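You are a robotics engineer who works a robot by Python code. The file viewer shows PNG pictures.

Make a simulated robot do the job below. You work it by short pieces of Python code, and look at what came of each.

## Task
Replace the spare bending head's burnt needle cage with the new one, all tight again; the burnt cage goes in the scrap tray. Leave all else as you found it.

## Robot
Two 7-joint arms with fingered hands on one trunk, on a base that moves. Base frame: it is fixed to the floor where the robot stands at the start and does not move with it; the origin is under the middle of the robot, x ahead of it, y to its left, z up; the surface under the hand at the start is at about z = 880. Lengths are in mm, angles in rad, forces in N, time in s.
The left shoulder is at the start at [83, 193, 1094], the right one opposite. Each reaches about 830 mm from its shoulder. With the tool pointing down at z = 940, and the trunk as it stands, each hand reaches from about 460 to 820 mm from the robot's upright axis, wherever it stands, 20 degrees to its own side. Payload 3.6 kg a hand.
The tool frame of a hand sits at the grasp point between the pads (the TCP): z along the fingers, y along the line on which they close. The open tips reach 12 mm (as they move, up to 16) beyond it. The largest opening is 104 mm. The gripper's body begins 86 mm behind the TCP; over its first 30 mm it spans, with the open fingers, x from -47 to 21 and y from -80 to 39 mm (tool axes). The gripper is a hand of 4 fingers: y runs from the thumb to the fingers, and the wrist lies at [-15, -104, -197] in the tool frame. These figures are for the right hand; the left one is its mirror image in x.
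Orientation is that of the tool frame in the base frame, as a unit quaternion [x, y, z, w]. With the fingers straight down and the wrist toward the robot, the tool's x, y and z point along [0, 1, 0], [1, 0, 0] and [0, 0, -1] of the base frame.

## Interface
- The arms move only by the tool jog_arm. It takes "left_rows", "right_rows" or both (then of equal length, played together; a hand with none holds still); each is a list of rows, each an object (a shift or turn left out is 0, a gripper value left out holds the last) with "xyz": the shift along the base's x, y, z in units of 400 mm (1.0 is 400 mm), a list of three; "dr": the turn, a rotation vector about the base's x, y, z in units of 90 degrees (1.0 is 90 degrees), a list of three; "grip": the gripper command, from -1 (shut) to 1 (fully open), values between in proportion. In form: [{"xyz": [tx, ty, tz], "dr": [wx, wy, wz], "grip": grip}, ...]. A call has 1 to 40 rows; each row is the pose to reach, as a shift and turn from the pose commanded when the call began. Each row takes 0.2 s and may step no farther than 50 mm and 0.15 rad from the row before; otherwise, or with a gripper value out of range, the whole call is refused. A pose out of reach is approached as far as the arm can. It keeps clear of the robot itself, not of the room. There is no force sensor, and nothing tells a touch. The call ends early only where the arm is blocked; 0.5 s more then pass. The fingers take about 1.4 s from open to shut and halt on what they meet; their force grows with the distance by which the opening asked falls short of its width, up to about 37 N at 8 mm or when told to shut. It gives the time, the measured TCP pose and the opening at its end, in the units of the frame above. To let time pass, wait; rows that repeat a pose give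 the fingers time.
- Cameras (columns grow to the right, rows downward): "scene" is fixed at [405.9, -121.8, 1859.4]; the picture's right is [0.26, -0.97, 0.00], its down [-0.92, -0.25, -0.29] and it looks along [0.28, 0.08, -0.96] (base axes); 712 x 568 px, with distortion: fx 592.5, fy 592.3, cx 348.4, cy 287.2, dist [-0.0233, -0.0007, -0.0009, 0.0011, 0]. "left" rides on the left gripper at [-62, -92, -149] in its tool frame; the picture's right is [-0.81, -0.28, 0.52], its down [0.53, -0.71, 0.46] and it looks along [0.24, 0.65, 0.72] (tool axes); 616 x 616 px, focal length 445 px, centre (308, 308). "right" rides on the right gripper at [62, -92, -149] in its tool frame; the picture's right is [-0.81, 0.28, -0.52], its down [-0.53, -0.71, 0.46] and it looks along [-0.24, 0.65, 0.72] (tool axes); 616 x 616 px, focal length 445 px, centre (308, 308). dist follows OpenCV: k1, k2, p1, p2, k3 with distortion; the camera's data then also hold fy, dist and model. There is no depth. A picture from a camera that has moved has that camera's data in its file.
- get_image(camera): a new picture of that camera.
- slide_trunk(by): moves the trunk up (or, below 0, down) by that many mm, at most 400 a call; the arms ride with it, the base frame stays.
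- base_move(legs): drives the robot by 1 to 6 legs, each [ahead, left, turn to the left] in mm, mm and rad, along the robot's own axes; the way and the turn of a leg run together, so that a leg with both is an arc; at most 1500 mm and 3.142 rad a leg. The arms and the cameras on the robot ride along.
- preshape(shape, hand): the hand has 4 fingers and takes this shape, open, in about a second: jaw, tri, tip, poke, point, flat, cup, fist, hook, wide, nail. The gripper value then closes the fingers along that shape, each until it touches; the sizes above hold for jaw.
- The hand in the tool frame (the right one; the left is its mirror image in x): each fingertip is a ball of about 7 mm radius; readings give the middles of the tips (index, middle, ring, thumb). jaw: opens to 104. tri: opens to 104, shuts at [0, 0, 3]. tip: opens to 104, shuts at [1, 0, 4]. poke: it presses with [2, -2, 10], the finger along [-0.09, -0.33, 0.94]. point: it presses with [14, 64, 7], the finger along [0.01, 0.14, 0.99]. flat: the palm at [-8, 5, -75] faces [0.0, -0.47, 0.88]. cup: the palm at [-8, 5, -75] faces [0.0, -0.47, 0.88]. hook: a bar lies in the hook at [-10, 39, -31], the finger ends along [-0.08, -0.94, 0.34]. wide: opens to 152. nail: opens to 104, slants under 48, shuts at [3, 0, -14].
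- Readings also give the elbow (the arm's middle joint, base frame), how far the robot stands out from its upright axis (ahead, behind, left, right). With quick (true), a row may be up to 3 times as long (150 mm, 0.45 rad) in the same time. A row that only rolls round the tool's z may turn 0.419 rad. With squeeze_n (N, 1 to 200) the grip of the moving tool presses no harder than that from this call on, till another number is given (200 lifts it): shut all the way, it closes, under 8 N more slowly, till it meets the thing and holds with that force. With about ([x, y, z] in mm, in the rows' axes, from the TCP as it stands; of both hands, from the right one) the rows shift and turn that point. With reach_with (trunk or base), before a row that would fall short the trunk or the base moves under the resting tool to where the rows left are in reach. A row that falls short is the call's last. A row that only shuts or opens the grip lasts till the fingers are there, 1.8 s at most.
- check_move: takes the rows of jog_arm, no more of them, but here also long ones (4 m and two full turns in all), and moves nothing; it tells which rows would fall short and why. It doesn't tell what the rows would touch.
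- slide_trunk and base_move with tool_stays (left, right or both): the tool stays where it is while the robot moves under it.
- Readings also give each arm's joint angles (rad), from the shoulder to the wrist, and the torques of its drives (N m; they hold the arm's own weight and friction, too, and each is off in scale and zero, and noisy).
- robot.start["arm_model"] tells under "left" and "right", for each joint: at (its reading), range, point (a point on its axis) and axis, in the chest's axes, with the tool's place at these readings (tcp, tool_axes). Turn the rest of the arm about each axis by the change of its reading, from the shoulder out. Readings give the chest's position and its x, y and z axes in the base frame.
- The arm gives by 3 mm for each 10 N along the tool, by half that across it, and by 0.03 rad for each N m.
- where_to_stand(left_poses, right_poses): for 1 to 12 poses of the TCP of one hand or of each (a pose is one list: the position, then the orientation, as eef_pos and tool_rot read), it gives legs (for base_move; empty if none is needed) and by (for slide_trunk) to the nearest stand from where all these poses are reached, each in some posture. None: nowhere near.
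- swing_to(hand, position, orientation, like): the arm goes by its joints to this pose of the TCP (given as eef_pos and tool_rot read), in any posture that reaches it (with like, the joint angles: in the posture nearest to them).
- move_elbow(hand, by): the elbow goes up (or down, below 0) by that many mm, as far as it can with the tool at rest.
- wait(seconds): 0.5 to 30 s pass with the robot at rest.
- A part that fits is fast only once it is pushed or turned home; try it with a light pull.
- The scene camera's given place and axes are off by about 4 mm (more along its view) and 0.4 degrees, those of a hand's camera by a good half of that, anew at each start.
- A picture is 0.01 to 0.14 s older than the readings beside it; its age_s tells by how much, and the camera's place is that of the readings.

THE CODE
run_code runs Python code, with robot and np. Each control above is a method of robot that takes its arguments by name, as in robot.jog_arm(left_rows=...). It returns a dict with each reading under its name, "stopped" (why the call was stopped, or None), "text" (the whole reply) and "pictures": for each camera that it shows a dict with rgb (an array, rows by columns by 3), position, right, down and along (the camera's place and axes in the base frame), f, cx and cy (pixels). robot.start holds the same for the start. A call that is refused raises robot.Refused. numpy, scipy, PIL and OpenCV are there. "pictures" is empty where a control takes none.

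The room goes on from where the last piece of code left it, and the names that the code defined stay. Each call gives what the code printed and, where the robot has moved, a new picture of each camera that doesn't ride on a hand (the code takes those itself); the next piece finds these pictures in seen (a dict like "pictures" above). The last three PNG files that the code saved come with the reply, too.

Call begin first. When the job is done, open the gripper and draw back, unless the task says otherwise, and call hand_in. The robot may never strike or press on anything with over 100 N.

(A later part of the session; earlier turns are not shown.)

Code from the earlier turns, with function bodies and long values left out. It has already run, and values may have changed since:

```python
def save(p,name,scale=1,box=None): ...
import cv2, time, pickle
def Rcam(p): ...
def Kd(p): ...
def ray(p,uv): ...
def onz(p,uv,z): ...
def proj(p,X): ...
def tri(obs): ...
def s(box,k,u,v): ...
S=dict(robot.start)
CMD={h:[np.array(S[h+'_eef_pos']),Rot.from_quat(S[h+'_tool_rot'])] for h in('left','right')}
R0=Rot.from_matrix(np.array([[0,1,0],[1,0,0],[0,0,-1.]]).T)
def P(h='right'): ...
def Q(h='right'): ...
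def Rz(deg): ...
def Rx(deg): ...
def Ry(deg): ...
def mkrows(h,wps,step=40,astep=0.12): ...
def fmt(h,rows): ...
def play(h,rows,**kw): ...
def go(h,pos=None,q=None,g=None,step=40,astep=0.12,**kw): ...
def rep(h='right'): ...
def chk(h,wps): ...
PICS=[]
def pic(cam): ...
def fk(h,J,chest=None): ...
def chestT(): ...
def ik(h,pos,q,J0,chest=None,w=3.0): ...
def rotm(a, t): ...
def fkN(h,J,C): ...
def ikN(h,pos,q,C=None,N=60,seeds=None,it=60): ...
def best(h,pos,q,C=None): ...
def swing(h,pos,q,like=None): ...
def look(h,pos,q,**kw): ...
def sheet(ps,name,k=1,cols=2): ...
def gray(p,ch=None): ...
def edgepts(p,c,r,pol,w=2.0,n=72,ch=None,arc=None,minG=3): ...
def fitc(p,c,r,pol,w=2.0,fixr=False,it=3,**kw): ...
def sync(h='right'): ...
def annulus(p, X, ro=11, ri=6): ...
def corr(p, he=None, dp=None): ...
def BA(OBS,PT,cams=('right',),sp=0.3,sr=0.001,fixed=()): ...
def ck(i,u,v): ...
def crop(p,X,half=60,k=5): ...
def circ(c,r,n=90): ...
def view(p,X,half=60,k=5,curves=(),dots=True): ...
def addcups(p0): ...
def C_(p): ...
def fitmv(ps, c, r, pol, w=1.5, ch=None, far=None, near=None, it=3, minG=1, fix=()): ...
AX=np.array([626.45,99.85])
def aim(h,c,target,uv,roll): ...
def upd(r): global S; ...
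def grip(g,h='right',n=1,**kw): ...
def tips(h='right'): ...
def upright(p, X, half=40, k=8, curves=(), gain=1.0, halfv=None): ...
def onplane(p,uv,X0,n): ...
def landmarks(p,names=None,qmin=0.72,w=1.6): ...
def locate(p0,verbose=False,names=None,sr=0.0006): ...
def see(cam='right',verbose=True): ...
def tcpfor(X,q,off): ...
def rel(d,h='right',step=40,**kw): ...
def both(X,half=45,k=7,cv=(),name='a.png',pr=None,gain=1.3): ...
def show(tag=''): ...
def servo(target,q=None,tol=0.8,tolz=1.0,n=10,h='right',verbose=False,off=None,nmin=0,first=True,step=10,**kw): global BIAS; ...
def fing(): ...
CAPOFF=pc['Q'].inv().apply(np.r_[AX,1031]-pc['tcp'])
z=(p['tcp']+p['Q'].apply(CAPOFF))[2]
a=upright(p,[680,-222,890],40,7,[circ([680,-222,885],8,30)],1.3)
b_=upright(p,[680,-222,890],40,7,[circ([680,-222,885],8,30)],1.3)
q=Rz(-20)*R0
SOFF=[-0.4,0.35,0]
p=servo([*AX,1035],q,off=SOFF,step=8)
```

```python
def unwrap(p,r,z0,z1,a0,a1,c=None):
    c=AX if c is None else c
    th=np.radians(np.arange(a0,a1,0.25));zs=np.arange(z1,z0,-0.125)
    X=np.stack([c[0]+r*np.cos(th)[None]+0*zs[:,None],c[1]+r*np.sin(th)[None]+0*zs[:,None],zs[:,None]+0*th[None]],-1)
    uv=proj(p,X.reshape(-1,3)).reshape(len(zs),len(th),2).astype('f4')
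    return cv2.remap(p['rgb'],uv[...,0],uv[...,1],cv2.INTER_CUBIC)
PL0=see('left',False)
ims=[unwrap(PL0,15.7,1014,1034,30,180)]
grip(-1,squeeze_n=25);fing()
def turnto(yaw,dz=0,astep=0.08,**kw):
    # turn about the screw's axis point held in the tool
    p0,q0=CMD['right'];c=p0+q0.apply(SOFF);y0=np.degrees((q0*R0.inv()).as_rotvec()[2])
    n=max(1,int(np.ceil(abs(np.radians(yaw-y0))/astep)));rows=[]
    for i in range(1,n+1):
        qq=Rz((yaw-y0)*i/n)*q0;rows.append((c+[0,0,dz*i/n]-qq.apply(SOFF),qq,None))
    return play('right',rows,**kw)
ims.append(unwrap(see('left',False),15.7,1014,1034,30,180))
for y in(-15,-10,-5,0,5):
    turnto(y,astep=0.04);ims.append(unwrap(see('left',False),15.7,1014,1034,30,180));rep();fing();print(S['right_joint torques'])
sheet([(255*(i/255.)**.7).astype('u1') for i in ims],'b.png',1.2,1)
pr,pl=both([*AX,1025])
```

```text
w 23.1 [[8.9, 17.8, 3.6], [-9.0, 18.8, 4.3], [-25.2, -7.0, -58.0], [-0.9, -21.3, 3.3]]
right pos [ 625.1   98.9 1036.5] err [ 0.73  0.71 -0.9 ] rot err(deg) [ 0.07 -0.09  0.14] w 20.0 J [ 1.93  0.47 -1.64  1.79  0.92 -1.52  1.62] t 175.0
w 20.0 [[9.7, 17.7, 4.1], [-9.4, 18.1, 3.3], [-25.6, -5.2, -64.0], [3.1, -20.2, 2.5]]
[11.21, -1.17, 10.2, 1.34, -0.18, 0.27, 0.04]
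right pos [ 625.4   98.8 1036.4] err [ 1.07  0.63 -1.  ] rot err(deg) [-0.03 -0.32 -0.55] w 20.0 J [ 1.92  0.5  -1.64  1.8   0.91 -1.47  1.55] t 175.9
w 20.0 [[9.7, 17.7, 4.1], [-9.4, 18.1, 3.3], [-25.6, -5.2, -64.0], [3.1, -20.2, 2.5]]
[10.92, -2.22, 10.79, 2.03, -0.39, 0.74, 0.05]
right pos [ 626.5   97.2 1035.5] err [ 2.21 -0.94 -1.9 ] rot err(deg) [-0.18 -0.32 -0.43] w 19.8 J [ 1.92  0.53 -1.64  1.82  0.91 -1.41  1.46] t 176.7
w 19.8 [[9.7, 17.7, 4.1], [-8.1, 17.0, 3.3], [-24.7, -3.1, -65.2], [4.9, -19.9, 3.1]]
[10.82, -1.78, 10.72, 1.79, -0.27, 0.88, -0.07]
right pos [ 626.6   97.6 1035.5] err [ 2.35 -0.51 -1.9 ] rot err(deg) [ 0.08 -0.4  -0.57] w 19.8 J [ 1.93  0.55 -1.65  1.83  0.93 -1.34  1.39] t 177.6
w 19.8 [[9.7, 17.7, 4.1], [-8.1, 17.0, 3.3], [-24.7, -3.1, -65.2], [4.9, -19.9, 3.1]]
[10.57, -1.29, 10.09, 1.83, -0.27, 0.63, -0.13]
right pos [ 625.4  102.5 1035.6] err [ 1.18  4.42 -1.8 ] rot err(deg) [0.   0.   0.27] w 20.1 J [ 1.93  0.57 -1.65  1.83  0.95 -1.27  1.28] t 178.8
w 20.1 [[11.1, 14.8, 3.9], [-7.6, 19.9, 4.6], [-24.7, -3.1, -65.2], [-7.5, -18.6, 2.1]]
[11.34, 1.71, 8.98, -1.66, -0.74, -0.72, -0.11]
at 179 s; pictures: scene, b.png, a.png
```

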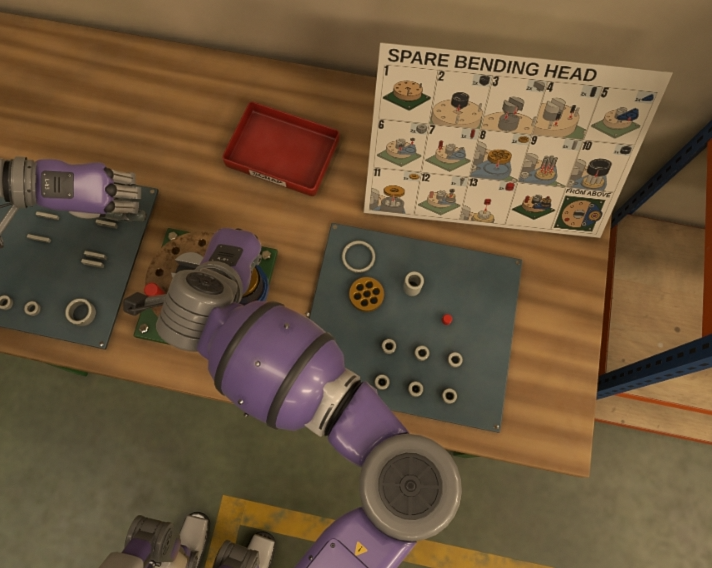

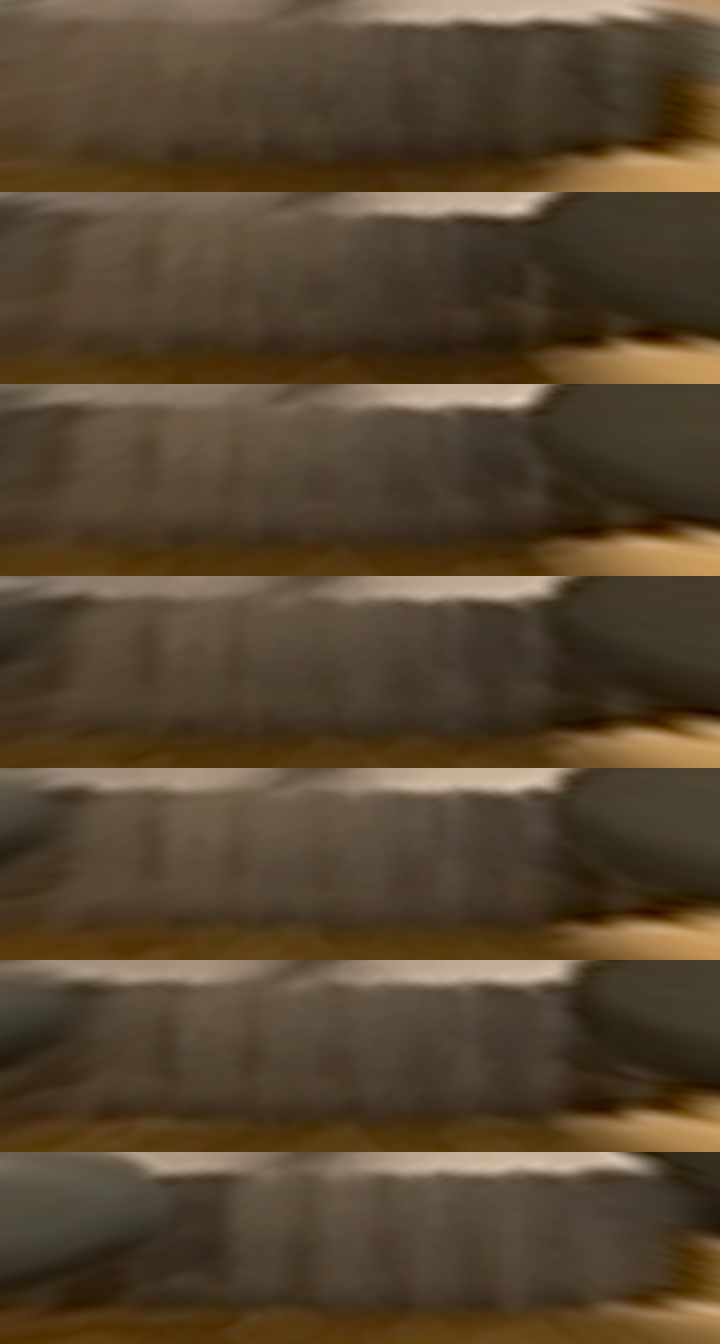

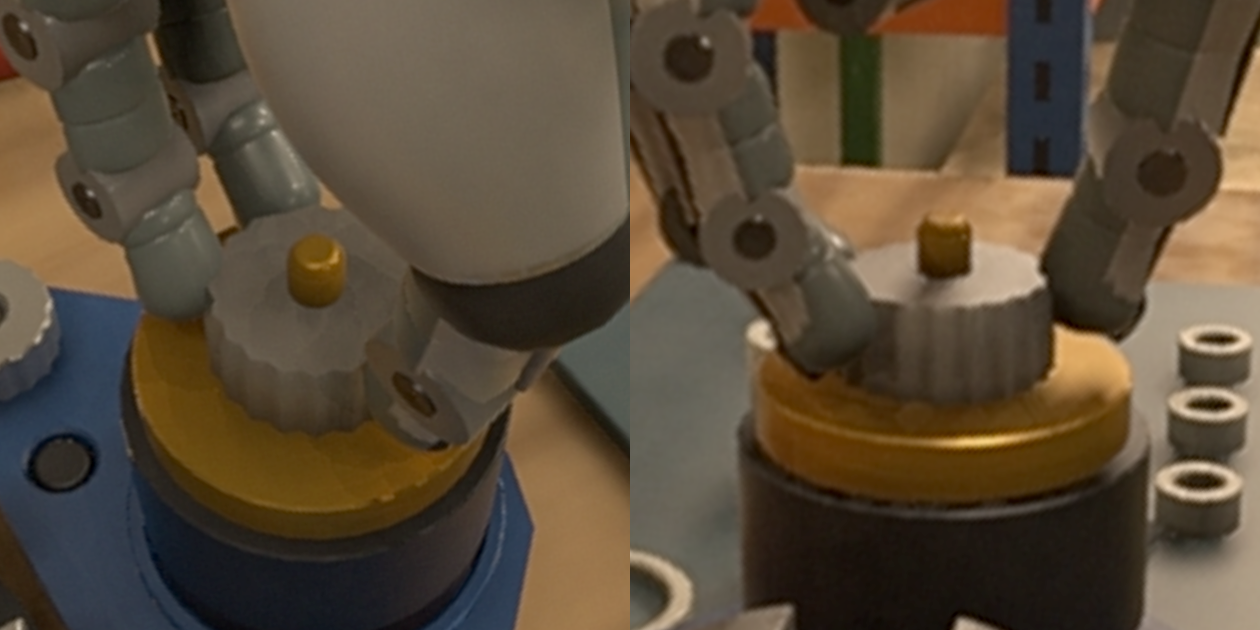

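```python
def nipple(pl=None):
    pl=pl or see('left',False)
    v=upright(pl,[*AX,1045],16,10,halfv=25);a=v['rgb'].astype(float)
    m=(a[...,0]-a[...,2])/(a.sum(2)+20)
    col=m[:,140:180].mean(1)
    return v,col
v0,c0=nipple(PL0)
grip(0.0);fing()
turnto(-20,astep=0.12)
def regrip(z,yaw,sq,tol=1.0):
    p=servo([*AX,z],Rz(yaw)*R0,off=SOFF,tol=tol,tolz=1.2,step=8,n=6);grip(-1,squeeze_n=sq);fing()
regrip(1035,-20,10)
vs=[v0,nipple()[0]]
for y in(10,45,80):
    turnto(y);rep();fing();vs.append(nipple()[0])
grip(0.0);vs.append(nipple()[0])
sheet(vs,'b.png',0.8,6)
pr,pl=both([*AX,1025])
```

```text
w 51.5 [[9.2, 33.9, 3.5], [-8.1, 32.4, 3.4], [-24.9, -7.4, -55.8], [-0.2, -34.2, 2.7]]
  servo n 4 e [0.21 0.32 0.12] rot [ 0.05  0.08 -0.32] LM 8 bias [ 2.    0.87 -2.31]
w 24.6 [[8.4, 19.3, 4.3], [-8.6, 20.5, 4.1], [-25.2, -7.3, -58.0], [-0.3, -20.8, 3.3]]
right pos [ 625.4  100.  1035.1] err [ 1.4   0.74 -2.19] rot err(deg) [ 0.28 -0.38  0.14] w 23.9 J [ 1.92  0.6  -1.64  1.83  0.96 -1.21  1.19] t 188.7
w 23.9 [[8.4, 19.3, 4.3], [-8.6, 18.5, 4.3], [-25.0, -5.3, -65.3], [-0.3, -20.8, 3.3]]
right pos [ 625.4   99.8 1035.3] err [ 1.51  0.84 -1.99] rot err(deg) [-0.03 -0.36 -0.03] w 23.8 J [ 1.91  0.68 -1.62  1.72  1.36 -0.9   0.33] t 190.7
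w 23.8 [[8.9, 18.6, 3.8], [-8.6, 18.5, 4.3], [-25.0, -5.3, -65.3], [-0.3, -20.8, 3.3]]
right pos [ 625.1   99.6 1035.6] err [ 1.14  0.95 -1.69] rot err(deg) [ 0.23 -0.02 -0.1 ] w 23.8 J [ 1.81  0.59 -1.47  1.41  1.87 -1.08 -0.68] t 192.7
w 23.8 [[8.9, 18.6, 3.8], [-8.6, 18.5, 4.3], [-25.8, -4.0, -65.1], [-1.0, -20.7, 3.5]]
at 194 s; pictures: scene, b.png, a.png
```

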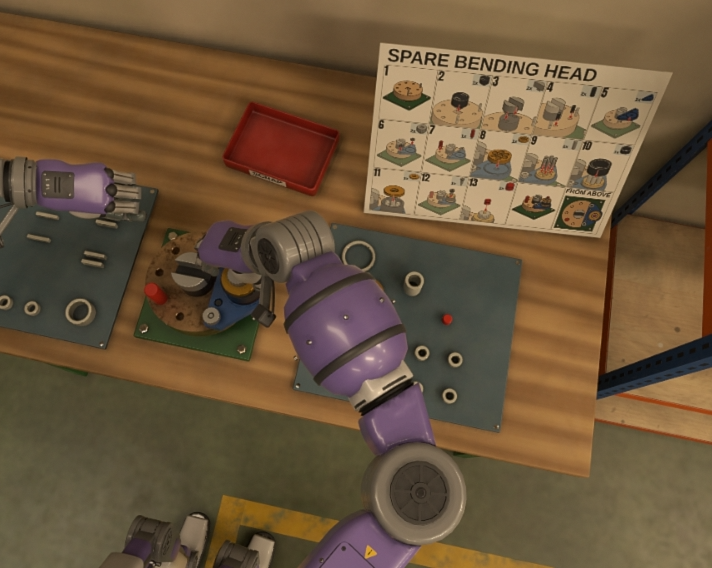

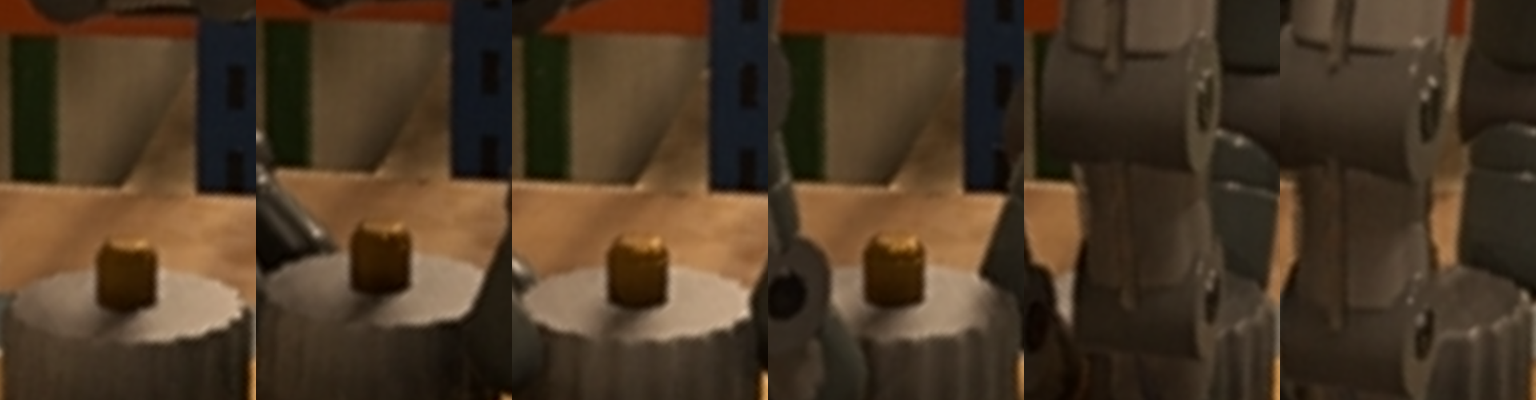

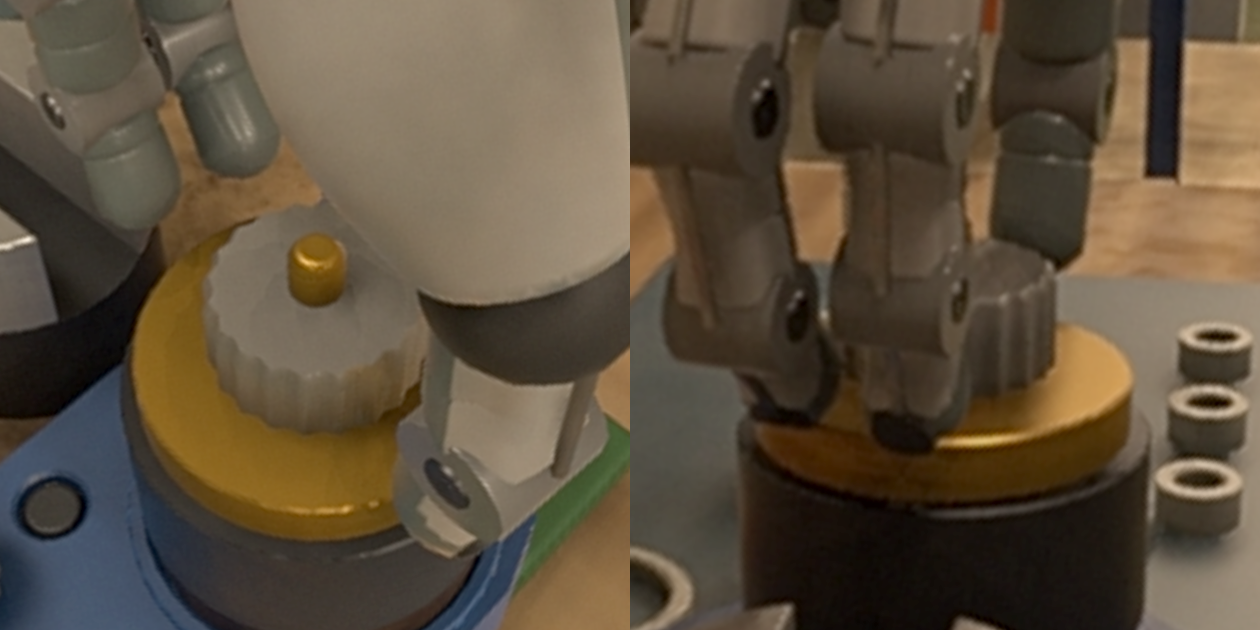

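```python
def tm(a,b,box,m=40):
    x0,y0,x1,y1=box
    t=a[y0:y1,x0:x1].astype('f4');s_=b[max(0,y0-m):y1+m,max(0,x0-m):x1+m].astype('f4')
    r=cv2.matchTemplate(s_,t,cv2.TM_CCOEFF_NORMED);_,mx,_,l=cv2.minMaxLoc(r)
    return np.array([l[0]+max(0,x0-m)-x0,l[1]+max(0,y0-m)-y0]),mx
PLc=corr(PICS[PL0['id']])
REF=upright(PLc,[*AX,1015],45,10,halfv=60)
def rise():
    v=upright(corr(pic('left')),[*AX,1015],45,10,halfv=60)
    a,m1=tm(REF['rgb'],v['rgb'],(100,760,800,1150))
    u=proj(REF,np.r_[AX,1036]).astype(int)
    b,m2=tm(REF['rgb'],v['rgb'],(u[0]-50,u[1]-65,u[0]+50,u[1]+50),m=150)
    return round(-(b[1]-a[1])/10/0.94,2),round((b[0]-a[0])/10,2),round(m1,2),round(m2,2)
turnto(-20,astep=0.14);print(rise())
tot=125
for k in range(3):
    h_=rise()[0]
    regrip(1035+max(h_,0),-20,10,tol=1.3);turnto(85,dz=0.5,astep=0.1);fing();grip(0.0);turnto(-20,astep=0.14);tot+=105;print('total',tot,'rise',rise())
pr,pl=both([*AX,1025])
```

```text
(np.float64(0.64), np.float64(0.2), 0.99, 0.99)
  servo n 0 e [0.81 0.27 1.12] rot [-0.07  0.17 -0.03] LM 7 bias [ 1.59  0.74 -2.86]
w 24.5 [[9.7, 17.9, 3.5], [-9.3, 20.0, 3.8], [-25.1, -6.4, -64.1], [1.5, -20.4, 3.0]]
w 23.9 [[8.7, 16.6, 4.4], [-9.1, 18.7, 4.2], [-25.5, -4.9, -65.1], [1.5, -20.4, 3.0]]
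total 230 rise (np.float64(1.06), np.float64(0.1), 0.99, 0.99)
  servo n 5 e [-0.64  0.44  0.81] rot [-0.12 -0.05  0.08] LM 9 bias [ 1.31  1.22 -2.24]
w 24.7 [[9.0, 18.3, 3.6], [-8.5, 18.7, 3.2], [-24.5, -6.5, -60.4], [0.2, -21.3, 2.7]]
w 22.6 [[7.8, 17.8, 3.8], [-8.9, 17.9, 4.1], [-25.8, -4.3, -65.7], [1.3, -20.7, 3.8]]
total 335 rise (np.float64(1.81), np.float64(0.2), 0.98, 0.99)
  servo n 0 e [ 0.11 -0.03  0.19] rot [ 0.19  0.14 -0.22] LM 9 bias [ 1.26  1.24 -2.34]
w 23.4 [[9.0, 17.5, 4.0], [-8.8, 19.9, 3.9], [-25.4, -6.7, -57.9], [0.8, -20.5, 2.9]]
w 22.2 [[9.4, 16.8, 5.2], [-8.8, 18.4, 4.1], [-24.7, -4.5, -66.1], [1.6, -20.8, 3.4]]
total 440 rise (np.float64(2.13), np.float64(0.1), 0.99, 0.99)
at 236 s; pictures: scene, a.png
```

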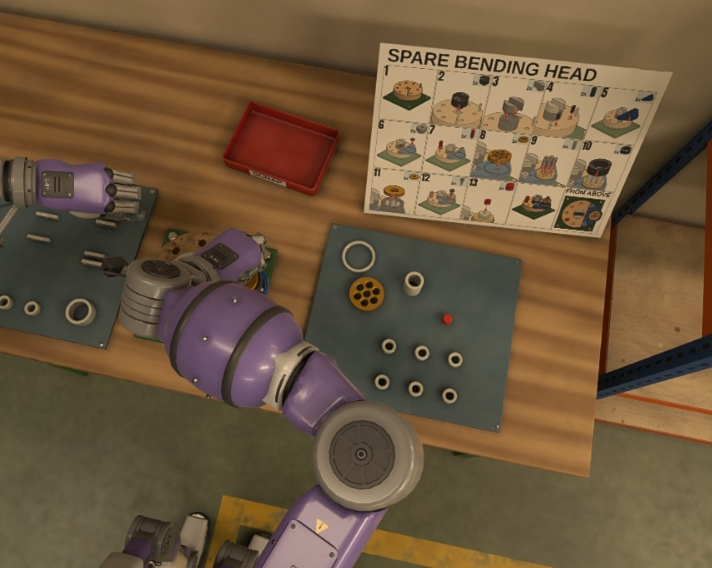

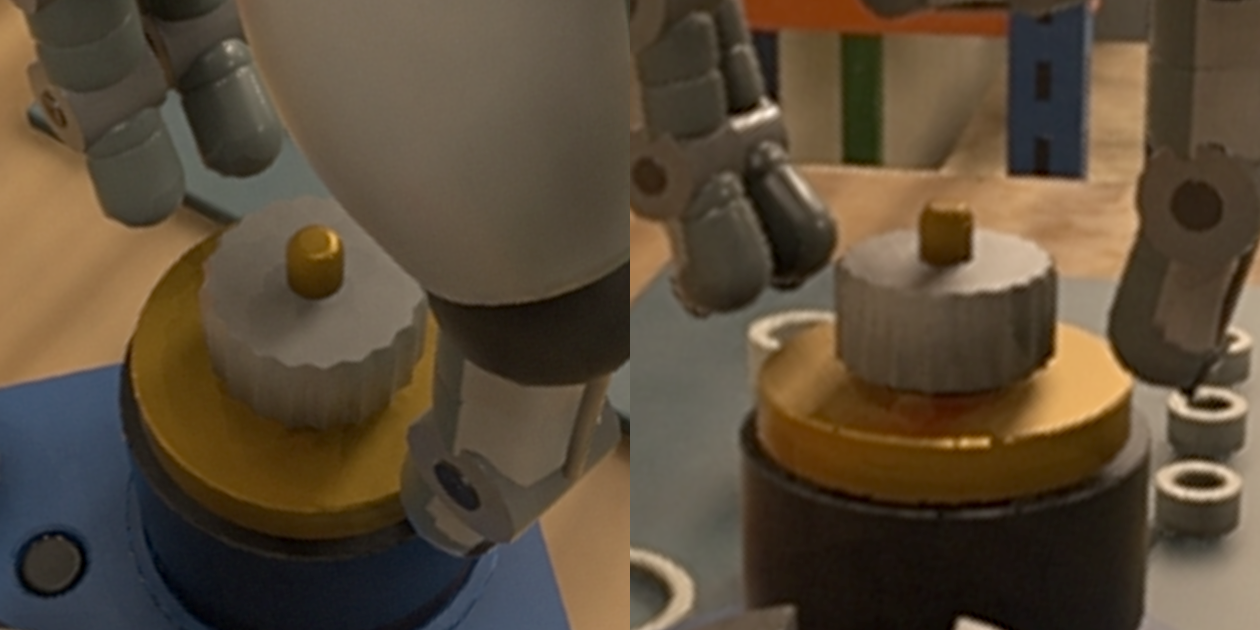

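```python
h_=rise()[0]
for k in range(5):
    regrip(1034+max(h_,0),-20,10,tol=1.2);turnto(85,dz=0.6,astep=0.1);fing();grip(0.0);turnto(-20,astep=0.14);tot+=105
    rr_=rise();print('total',tot,'rise',rr_)
    if rr_[0]<h_+0.15 or rr_[3]<0.9: break
    h_=rr_[0]
pr,pl=both([*AX,1025])
```

```text
servo n 0 e [ 0.85 -0.82 -0.86] rot [-0.    0.   -0.13] LM 9 bias [ 0.83  1.65 -1.91]
w 23.8 [[8.0, 17.6, 4.3], [-9.0, 18.9, 3.1], [-24.9, -6.8, -60.4], [-0.1, -20.8, 2.8]]
w 22.9 [[7.9, 16.8, 3.4], [-9.5, 18.0, 3.5], [-25.0, -3.3, -64.2], [-0.9, -21.4, 3.6]]
total 545 rise (np.float64(2.66), np.float64(0.1), 0.99, 0.98)
  servo n 5 e [0.44 0.11 0.89] rot [-0.32  0.29  0.01] LM 8 bias [ 1.41  2.12 -2.47]
w 24.9 [[8.5, 17.8, 3.6], [-9.4, 17.8, 3.6], [-25.5, -7.1, -61.1], [0.6, -21.7, 2.8]]
w 23.9 [[9.2, 18.1, 4.1], [-9.2, 17.2, 5.8], [-24.8, -3.6, -65.2], [0.6, -21.7, 2.8]]
total 650 rise (np.float64(3.19), np.float64(0.2), 0.99, 0.98)
  servo n 1 e [ 0.07 -0.25  0.26] rot [-0.05  0.28 -0.23] LM 8 bias [ 1.17  1.23 -2.87]
w 23.2 [[7.6, 16.9, 3.3], [-9.2, 19.5, 3.8], [-24.6, -7.5, -61.7], [0.1, -22.1, 3.4]]
w 24.8 [[9.2, 17.6, 4.3], [-9.2, 19.5, 3.8], [-24.7, -3.3, -65.5], [0.9, -21.4, 2.8]]
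total 755 rise (np.float64(3.72), np.float64(0.2), 0.97, 0.97)
  servo n 0 e [ 0.69  0.71 -0.58] rot [-0.17  0.19 -0.22] LM 8 bias [ 0.82  0.87 -2.58]
w 24.6 [[9.2, 19.1, 3.9], [-8.2, 19.1, 4.1], [-24.8, -6.6, -57.7], [-0.4, -20.1, 3.0]]
w 22.6 [[9.2, 17.8, 3.7], [-8.3, 19.0, 5.3], [-24.8, -3.1, -65.9], [-0.4, -20.1, 3.0]]
total 860 rise (np.float64(4.15), np.float64(0.1), 0.98, 0.95)
  servo n 2 e [-0.86 -0.4  -0.4 ] rot [0.04 0.16 0.  ] LM 8 bias [ 0.89  2.11 -1.97]
w 25.5 [[8.9, 18.2, 4.4], [-8.2, 20.0, 3.8], [-24.6, -6.7, -56.8], [0.4, -20.7, 2.5]]
w 25.3 [[8.9, 18.2, 4.4], [-8.6, 18.6, 3.7], [-26.3, -3.7, -65.7], [0.4, -20.7, 2.5]]
total 965 rise (np.float64(4.57), np.float64(0.2), 0.97, 0.95)
at 297 s; pictures: scene, a.png
```

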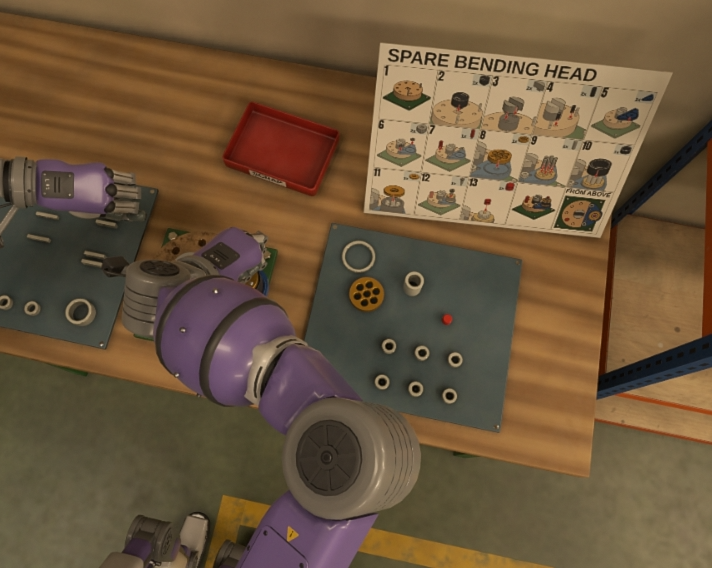

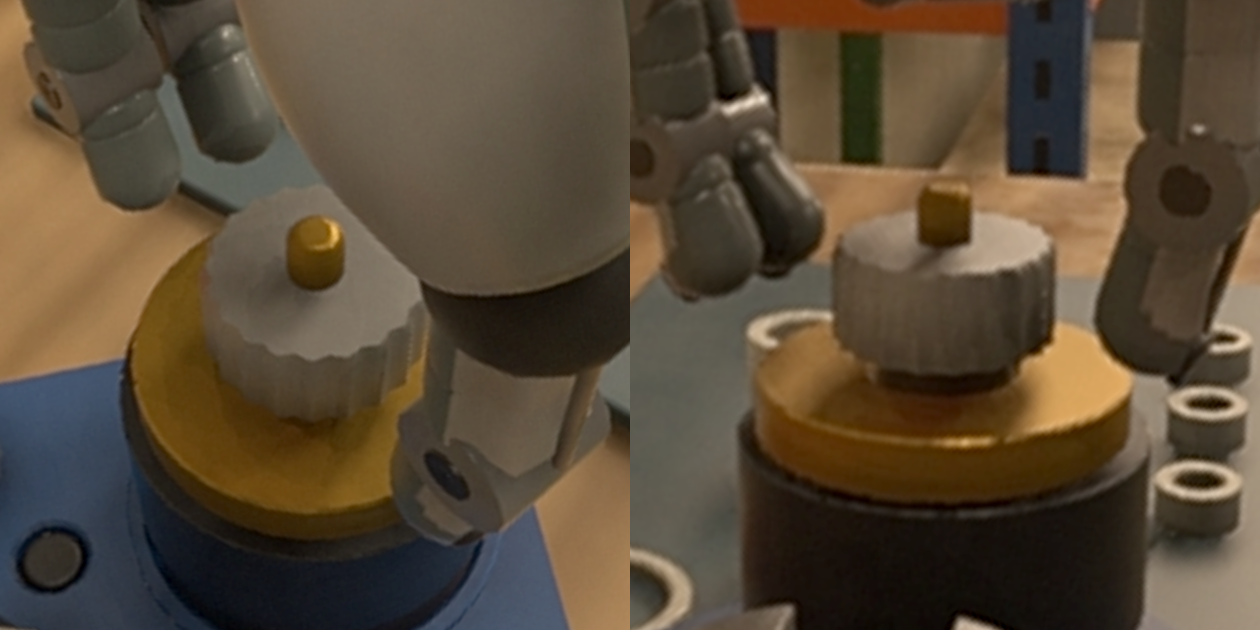

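```python
rep();print(S['right_elbow'])
for k in range(5):
    regrip(1033.5+max(h_,0),-20,10,tol=1.2);turnto(85,dz=0.6,astep=0.1);fing();rep();grip(0.0);turnto(-20,astep=0.14);tot+=105
    rr_=rise();print('total',tot,'rise',rr_);rep()
    if rr_[0]<h_+0.15 or rr_[3]<0.85: break
    h_=rr_[0]
pr,pl=both([*AX,1025])
```

```text
right pos [ 627.9  100.2 1038.9] err [ 2.32  1.87 -1.92] rot err(deg) [ 0.2  -0.28  0.05] w 51.6 J [ 2.26  0.36 -2.04  1.76  1.16 -1.29  1.85] t 297.2
[414.5, -128.0, 1336.5]
  servo n 1 e [-0.92 -0.32 -0.  ] rot [-0.1   0.27 -0.21] LM 8 bias [ 1.26  2.14 -2.61]
w 24.0 [[9.1, 19.6, 3.2], [-8.3, 19.2, 3.8], [-25.0, -7.2, -57.1], [0.6, -22.7, 3.3]]
w 22.9 [[8.9, 17.9, 4.1], [-9.4, 18.3, 4.6], [-24.6, -5.2, -66.2], [0.7, -20.6, 3.5]]
right pos [ 625.2   97.5 1038.5] err [ 0.14  0.   -2.78] rot err(deg) [0.35 0.21 0.19] w 22.9 J [ 1.96  0.56 -1.7   1.34  2.12 -1.02 -0.88] t 304.1
total 1070 rise (np.float64(5.0), np.float64(0.2), 0.98, 0.94)
right pos [ 626.6   98.7 1039.1] err [ 1.3   0.39 -2.18] rot err(deg) [ 0.29 -0.22  0.21] w 51.8 J [ 2.3   0.34 -2.11  1.76  1.19 -1.24  1.87] t 309.0
  servo n 1 e [ 0.77 -0.32 -0.08] rot [-0.28  0.29 -0.34] LM 9 bias [ 1.48  1.15 -2.38]
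w 27.3 [[9.5, 18.9, 3.3], [-7.8, 20.4, 3.8], [-24.2, -7.5, -55.6], [0.1, -22.2, 3.4]]
w 25.1 [[9.5, 18.0, 3.7], [-9.4, 19.0, 4.1], [-25.2, -3.8, -66.2], [-0.2, -20.9, 2.9]]
right pos [ 624.5   98.9 1040.2] err [ 0.22  0.41 -1.3 ] rot err(deg) [ 0.34 -0.13 -0.27] w 25.1 J [ 1.99  0.57 -1.75  1.36  2.15 -0.98 -0.88] t 315.7
total 1175 rise (np.float64(5.64), np.float64(0.2), 0.99, 0.92)
right pos [ 625.7  100.  1039. ] err [ 1.18  0.7  -2.5 ] rot err(deg) [ 0.04 -0.25  0.21] w 51.2 J [ 2.32  0.34 -2.1   1.77  1.2  -1.25  1.87] t 320.5
  servo n 3 e [0.62 0.67 1.19] rot [-0.05  0.26 -0.23] LM 9 bias [ 1.71  2.34 -3.16]
w 26.6 [[9.1, 18.6, 4.5], [-9.3, 19.2, 4.0], [-25.5, -7.2, -60.5], [0.3, -19.6, 3.1]]
w 26.6 [[9.6, 18.5, 3.3], [-9.3, 19.2, 4.0], [-25.5, -4.3, -65.6], [-1.3, -20.8, 1.5]]
right pos [ 625.7   99.4 1039.5] err [ 1.51  2.34 -3.16] rot err(deg) [ 0.35  0.1  -0.16] w 26.6 J [ 1.98  0.57 -1.73  1.35  2.14 -1.   -0.88] t 329.0
total 1280 rise (np.float64(5.96), np.float64(0.1), 0.99, 0.89)
right pos [ 624.6   98.9 1040.7] err [ 0.17  1.03 -1.96] rot err(deg) [ 0.07 -0.09 -0.11] w 51.8 J [ 2.3   0.34 -2.1   1.77  1.19 -1.25  1.87] t 333.9
  servo n 2 e [ 0.96  0.27 -0.03] rot [-0.03  0.   -0.04] LM 8 bias [ 0.47  1.28 -2.77]
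w 24.6 [[9.2, 19.5, 3.5], [-7.5, 20.6, 4.0], [-25.3, -7.1, -58.7], [0.1, -20.8, 2.9]]
w 25.6 [[9.3, 17.6, 4.3], [-8.0, 19.1, 4.5], [-25.8, -4.0, -65.7], [0.8, -20.6, 3.9]]
right pos [ 624.6   99.1 1039.9] err [-0.71  0.91 -2.94] rot err(deg) [ 0.23 -0.01  0.19] w 25.6 J [ 1.96  0.56 -1.71  1.34  2.13 -1.01 -0.88] t 341.7
total 1385 rise (np.float64(6.7), np.float64(0.1), 0.98, 0.87)
right pos [ 627.1  100.4 1037.3] err [ 1.55  1.4  -5.54] rot err(deg) [ 0.23 -0.12 -0.27] w 51.9 J [ 2.31  0.32 -2.12  1.76  1.2  -1.23  1.89] t 346.6
  servo n 1 e [-0.82 -0.67 -0.07] rot [-0.06  0.26  0.13] LM 9 bias [ 0.68  2.39 -2.48]
w 23.3 [[7.9, 18.3, 3.7], [-8.9, 17.8, 3.8], [-25.5, -7.5, -57.3], [0.0, -21.4, 3.2]]
w 22.3 [[9.3, 17.3, 4.0], [-8.9, 17.8, 3.8], [-24.8, -4.5, -66.1], [0.0, -21.4, 3.2]]
right pos [ 627.3   99.3 1041.1] err [ 1.68  1.93 -2.21] rot err(deg) [ 0.34 -0.13  0.07] w 22.3 J [ 1.98  0.56 -1.73  1.34  2.15 -1.   -0.89] t 353.5
total 1490 rise (np.float64(7.34), np.float64(0.2), 0.95, 0.88)
right pos [ 628.1   98.9 1041.8] err [ 2.25  0.72 -1.51] rot err(deg) [ 0.04 -0.25 -0.11] w 51.8 J [ 2.27  0.34 -2.09  1.75  1.18 -1.25  1.86] t 358.1
at 358 s; pictures: scene, a.png
```

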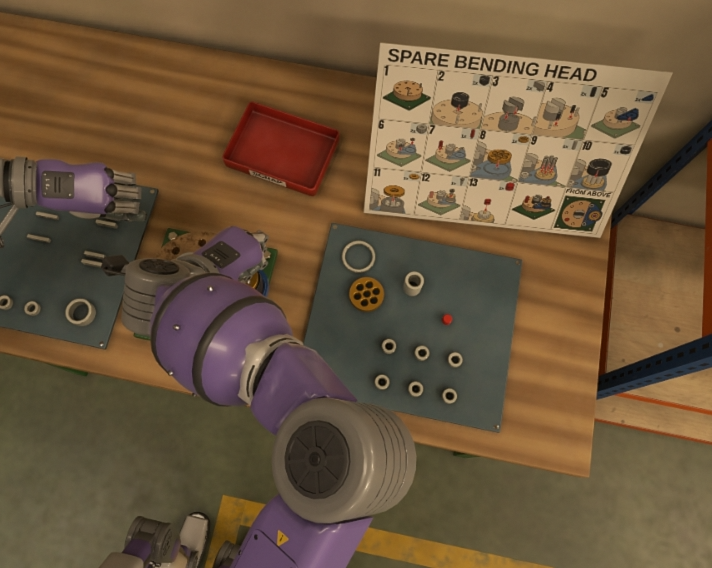

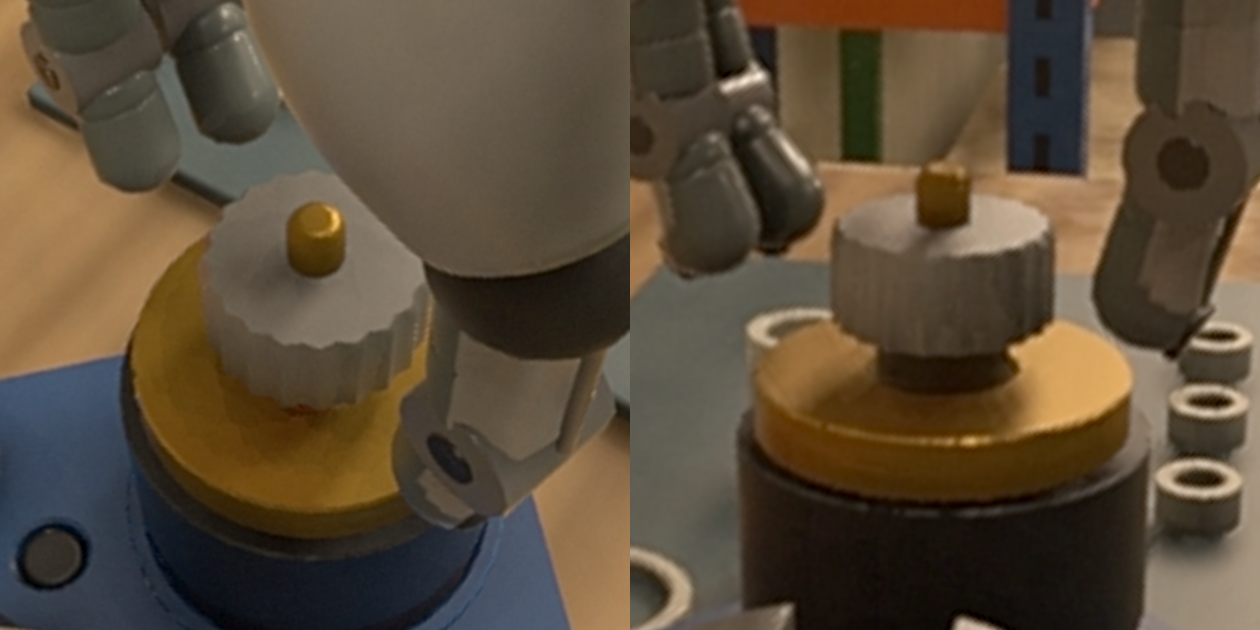

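```python
for k in range(5):
    regrip(1033.0+max(h_,0),-20,10,tol=1.2);turnto(85,dz=0.6,astep=0.1);fing();grip(0.0);turnto(-20,astep=0.14);tot+=105
    rr_=rise();print('total',tot,'rise',rr_)
    if rr_[0]<h_+0.15 or rr_[3]<0.75: break
    h_=rr_[0]
pr,pl=both([*AX,1025])
```

```text
servo n 4 e [ 0.4  -0.14  0.82] rot [-0.    0.18 -0.25] LM 9 bias [ 1.39  1.4  -3.18]
w 23.7 [[8.9, 18.8, 4.1], [-7.6, 19.7, 4.1], [-24.1, -7.5, -56.7], [-0.6, -20.8, 2.8]]
w 26.0 [[8.6, 18.6, 4.9], [-7.9, 18.8, 3.9], [-25.4, -4.2, -66.2], [1.6, -21.6, 3.2]]
total 1595 rise (np.float64(6.91), np.float64(-0.2), 0.98, 0.89)
at 372 s; pictures: scene, a.png
```

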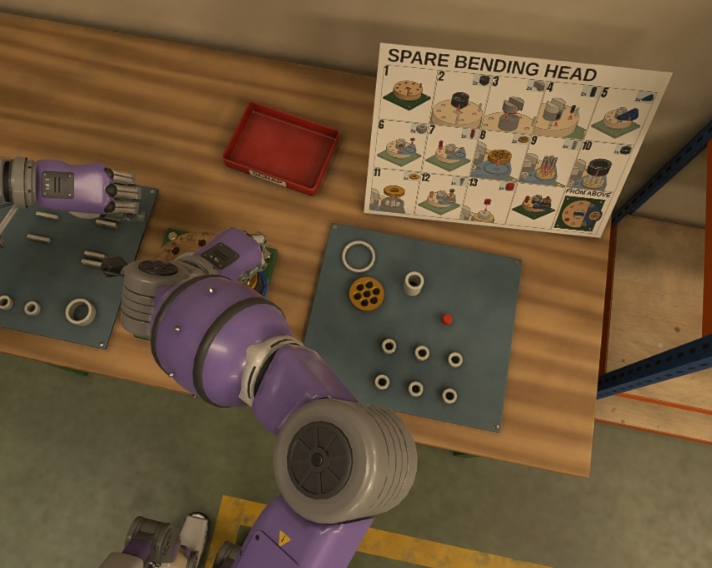

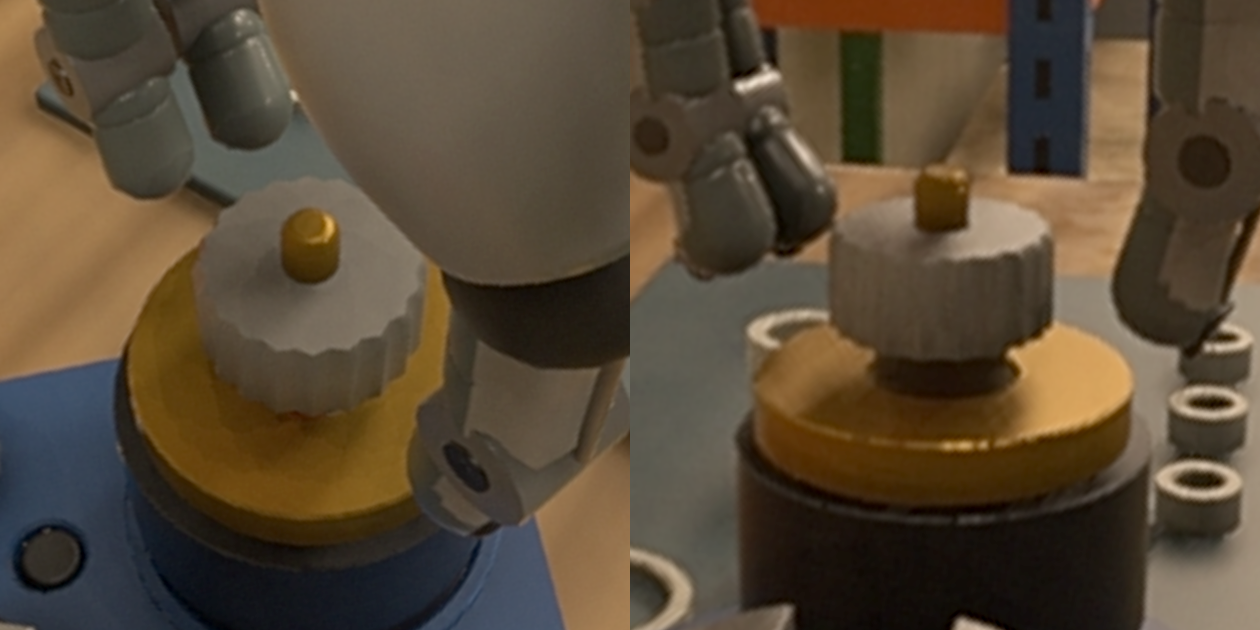

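```python
def fitnip(pr,z):
    return fitc(pr,[*AX,z],15.7,0,2.0,fixr=True,minG=2)
print(fitnip(pr,1038))
turnto(25,astep=0.14)
pr=see();a=fitnip(pr,1038);print(a)
q=Rz(25)*R0
p=servo([*a[0][:2],1040],q,off=SOFF,tol=0.7,step=8)
grip(-1,squeeze_n=10);fing()
pg=see();SCR=pg['Q'].inv().apply(np.r_[a[0][:2],1038]-pg['tcp']);print('head top in tool',SCR)
rel([0,0,6],step=1.5);fing();rep()
pr,pl=both([*AX,1025])
```

```text
(array([ 626.32,   99.35, 1038.  ]), 15.7, np.float64(0.2777777777777778))
  loc right ['nutA', 'nutB', 'dowA', 'ring'] dp [-0.2   0.41 -0.71] tcp [ 627.3   100.01 1041.89] res 1.44
(array([ 627.3 ,   99.41, 1038.  ]), 15.7, np.float64(0.3194444444444444))
  servo n 9 e [-1.26  0.44 -0.59] rot [-0.18  0.38 -0.17] LM 4 bias [ 1.25  1.37 -2.66]
w 25.1 [[9.1, 18.2, 3.8], [-9.3, 17.2, 4.3], [-24.5, -6.3, -56.8], [0.3, -22.3, 3.3]]
  loc right ['nutA', 'nutB', 'dowA', 'ring'] dp [0.03 0.68 0.08] tcp [ 628.13   99.18 1040.38] res 1.1
head top in tool [ 0.56 -0.66  2.38]
w 23.7 [[9.1, 18.2, 3.8], [-9.3, 17.2, 4.3], [-25.1, -5.1, -64.5], [0.3, -22.3, 3.3]]
right pos [ 625.7   99.9 1046.4] err [ 0.02  1.69 -2.31] rot err(deg) [ 0.17 -0.38  0.07] w 23.7 J [ 2.26  0.55 -2.11  1.78  1.24 -0.73  1.01] t 384.0
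at 384 s; pictures: scene, a.png
```

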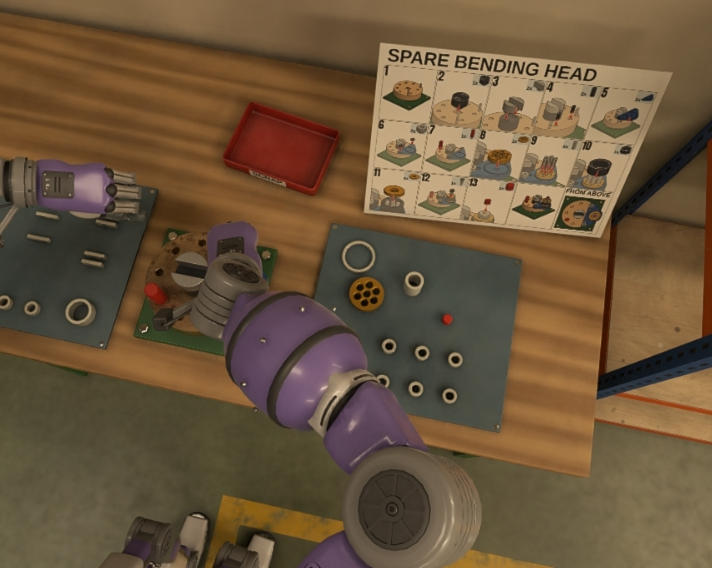

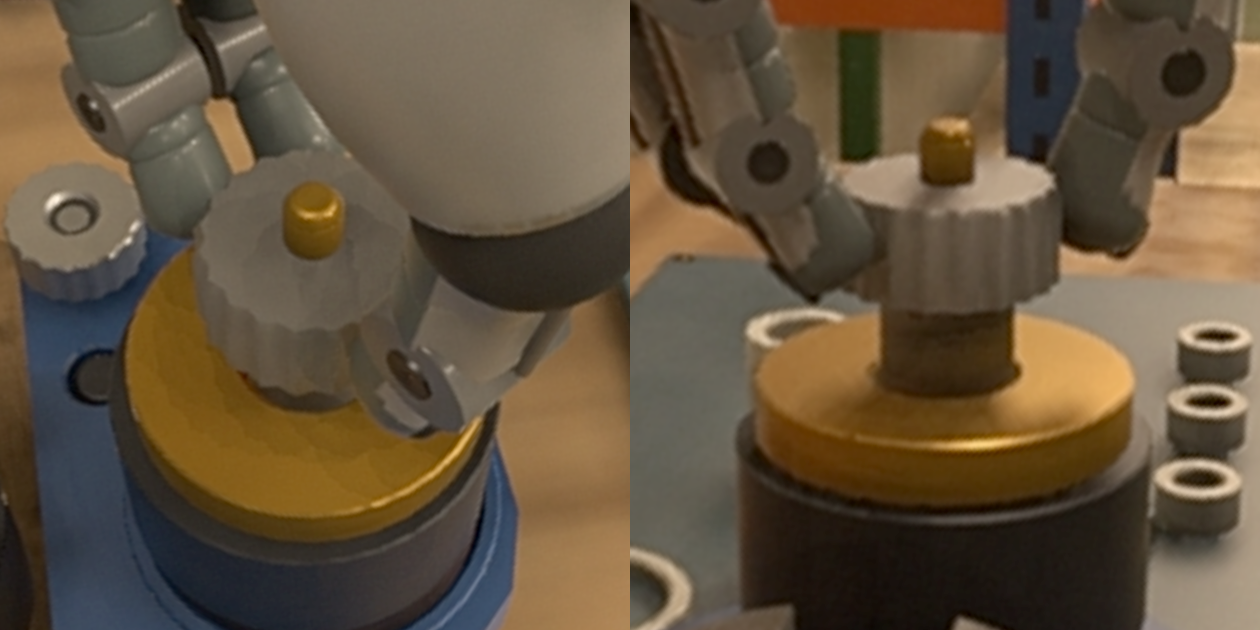

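```python
vs=[]
for k in range(3):
    rel([0,0,22],step=3);fing();pl=see('left',False);vs.append(upright(pl,[*AX,1045],40,6,halfv=85,gain=1.3))
sheet(vs,'b.png',1,3)
pr,pl=both([*AX,1060],60,5.5)
```

```text
w 23.4 [[9.1, 18.2, 3.8], [-9.3, 17.2, 4.3], [-25.9, -5.0, -66.5], [0.3, -22.3, 3.3]]
w 23.5 [[8.5, 18.2, 4.6], [-9.3, 17.2, 4.3], [-25.9, -5.0, -66.5], [1.0, -22.2, 3.1]]
w 23.0 [[8.5, 18.2, 4.6], [-8.0, 18.0, 4.3], [-25.9, -5.0, -66.5], [-0.2, -22.7, 2.4]]
at 390 s; pictures: scene, b.png, a.png
```

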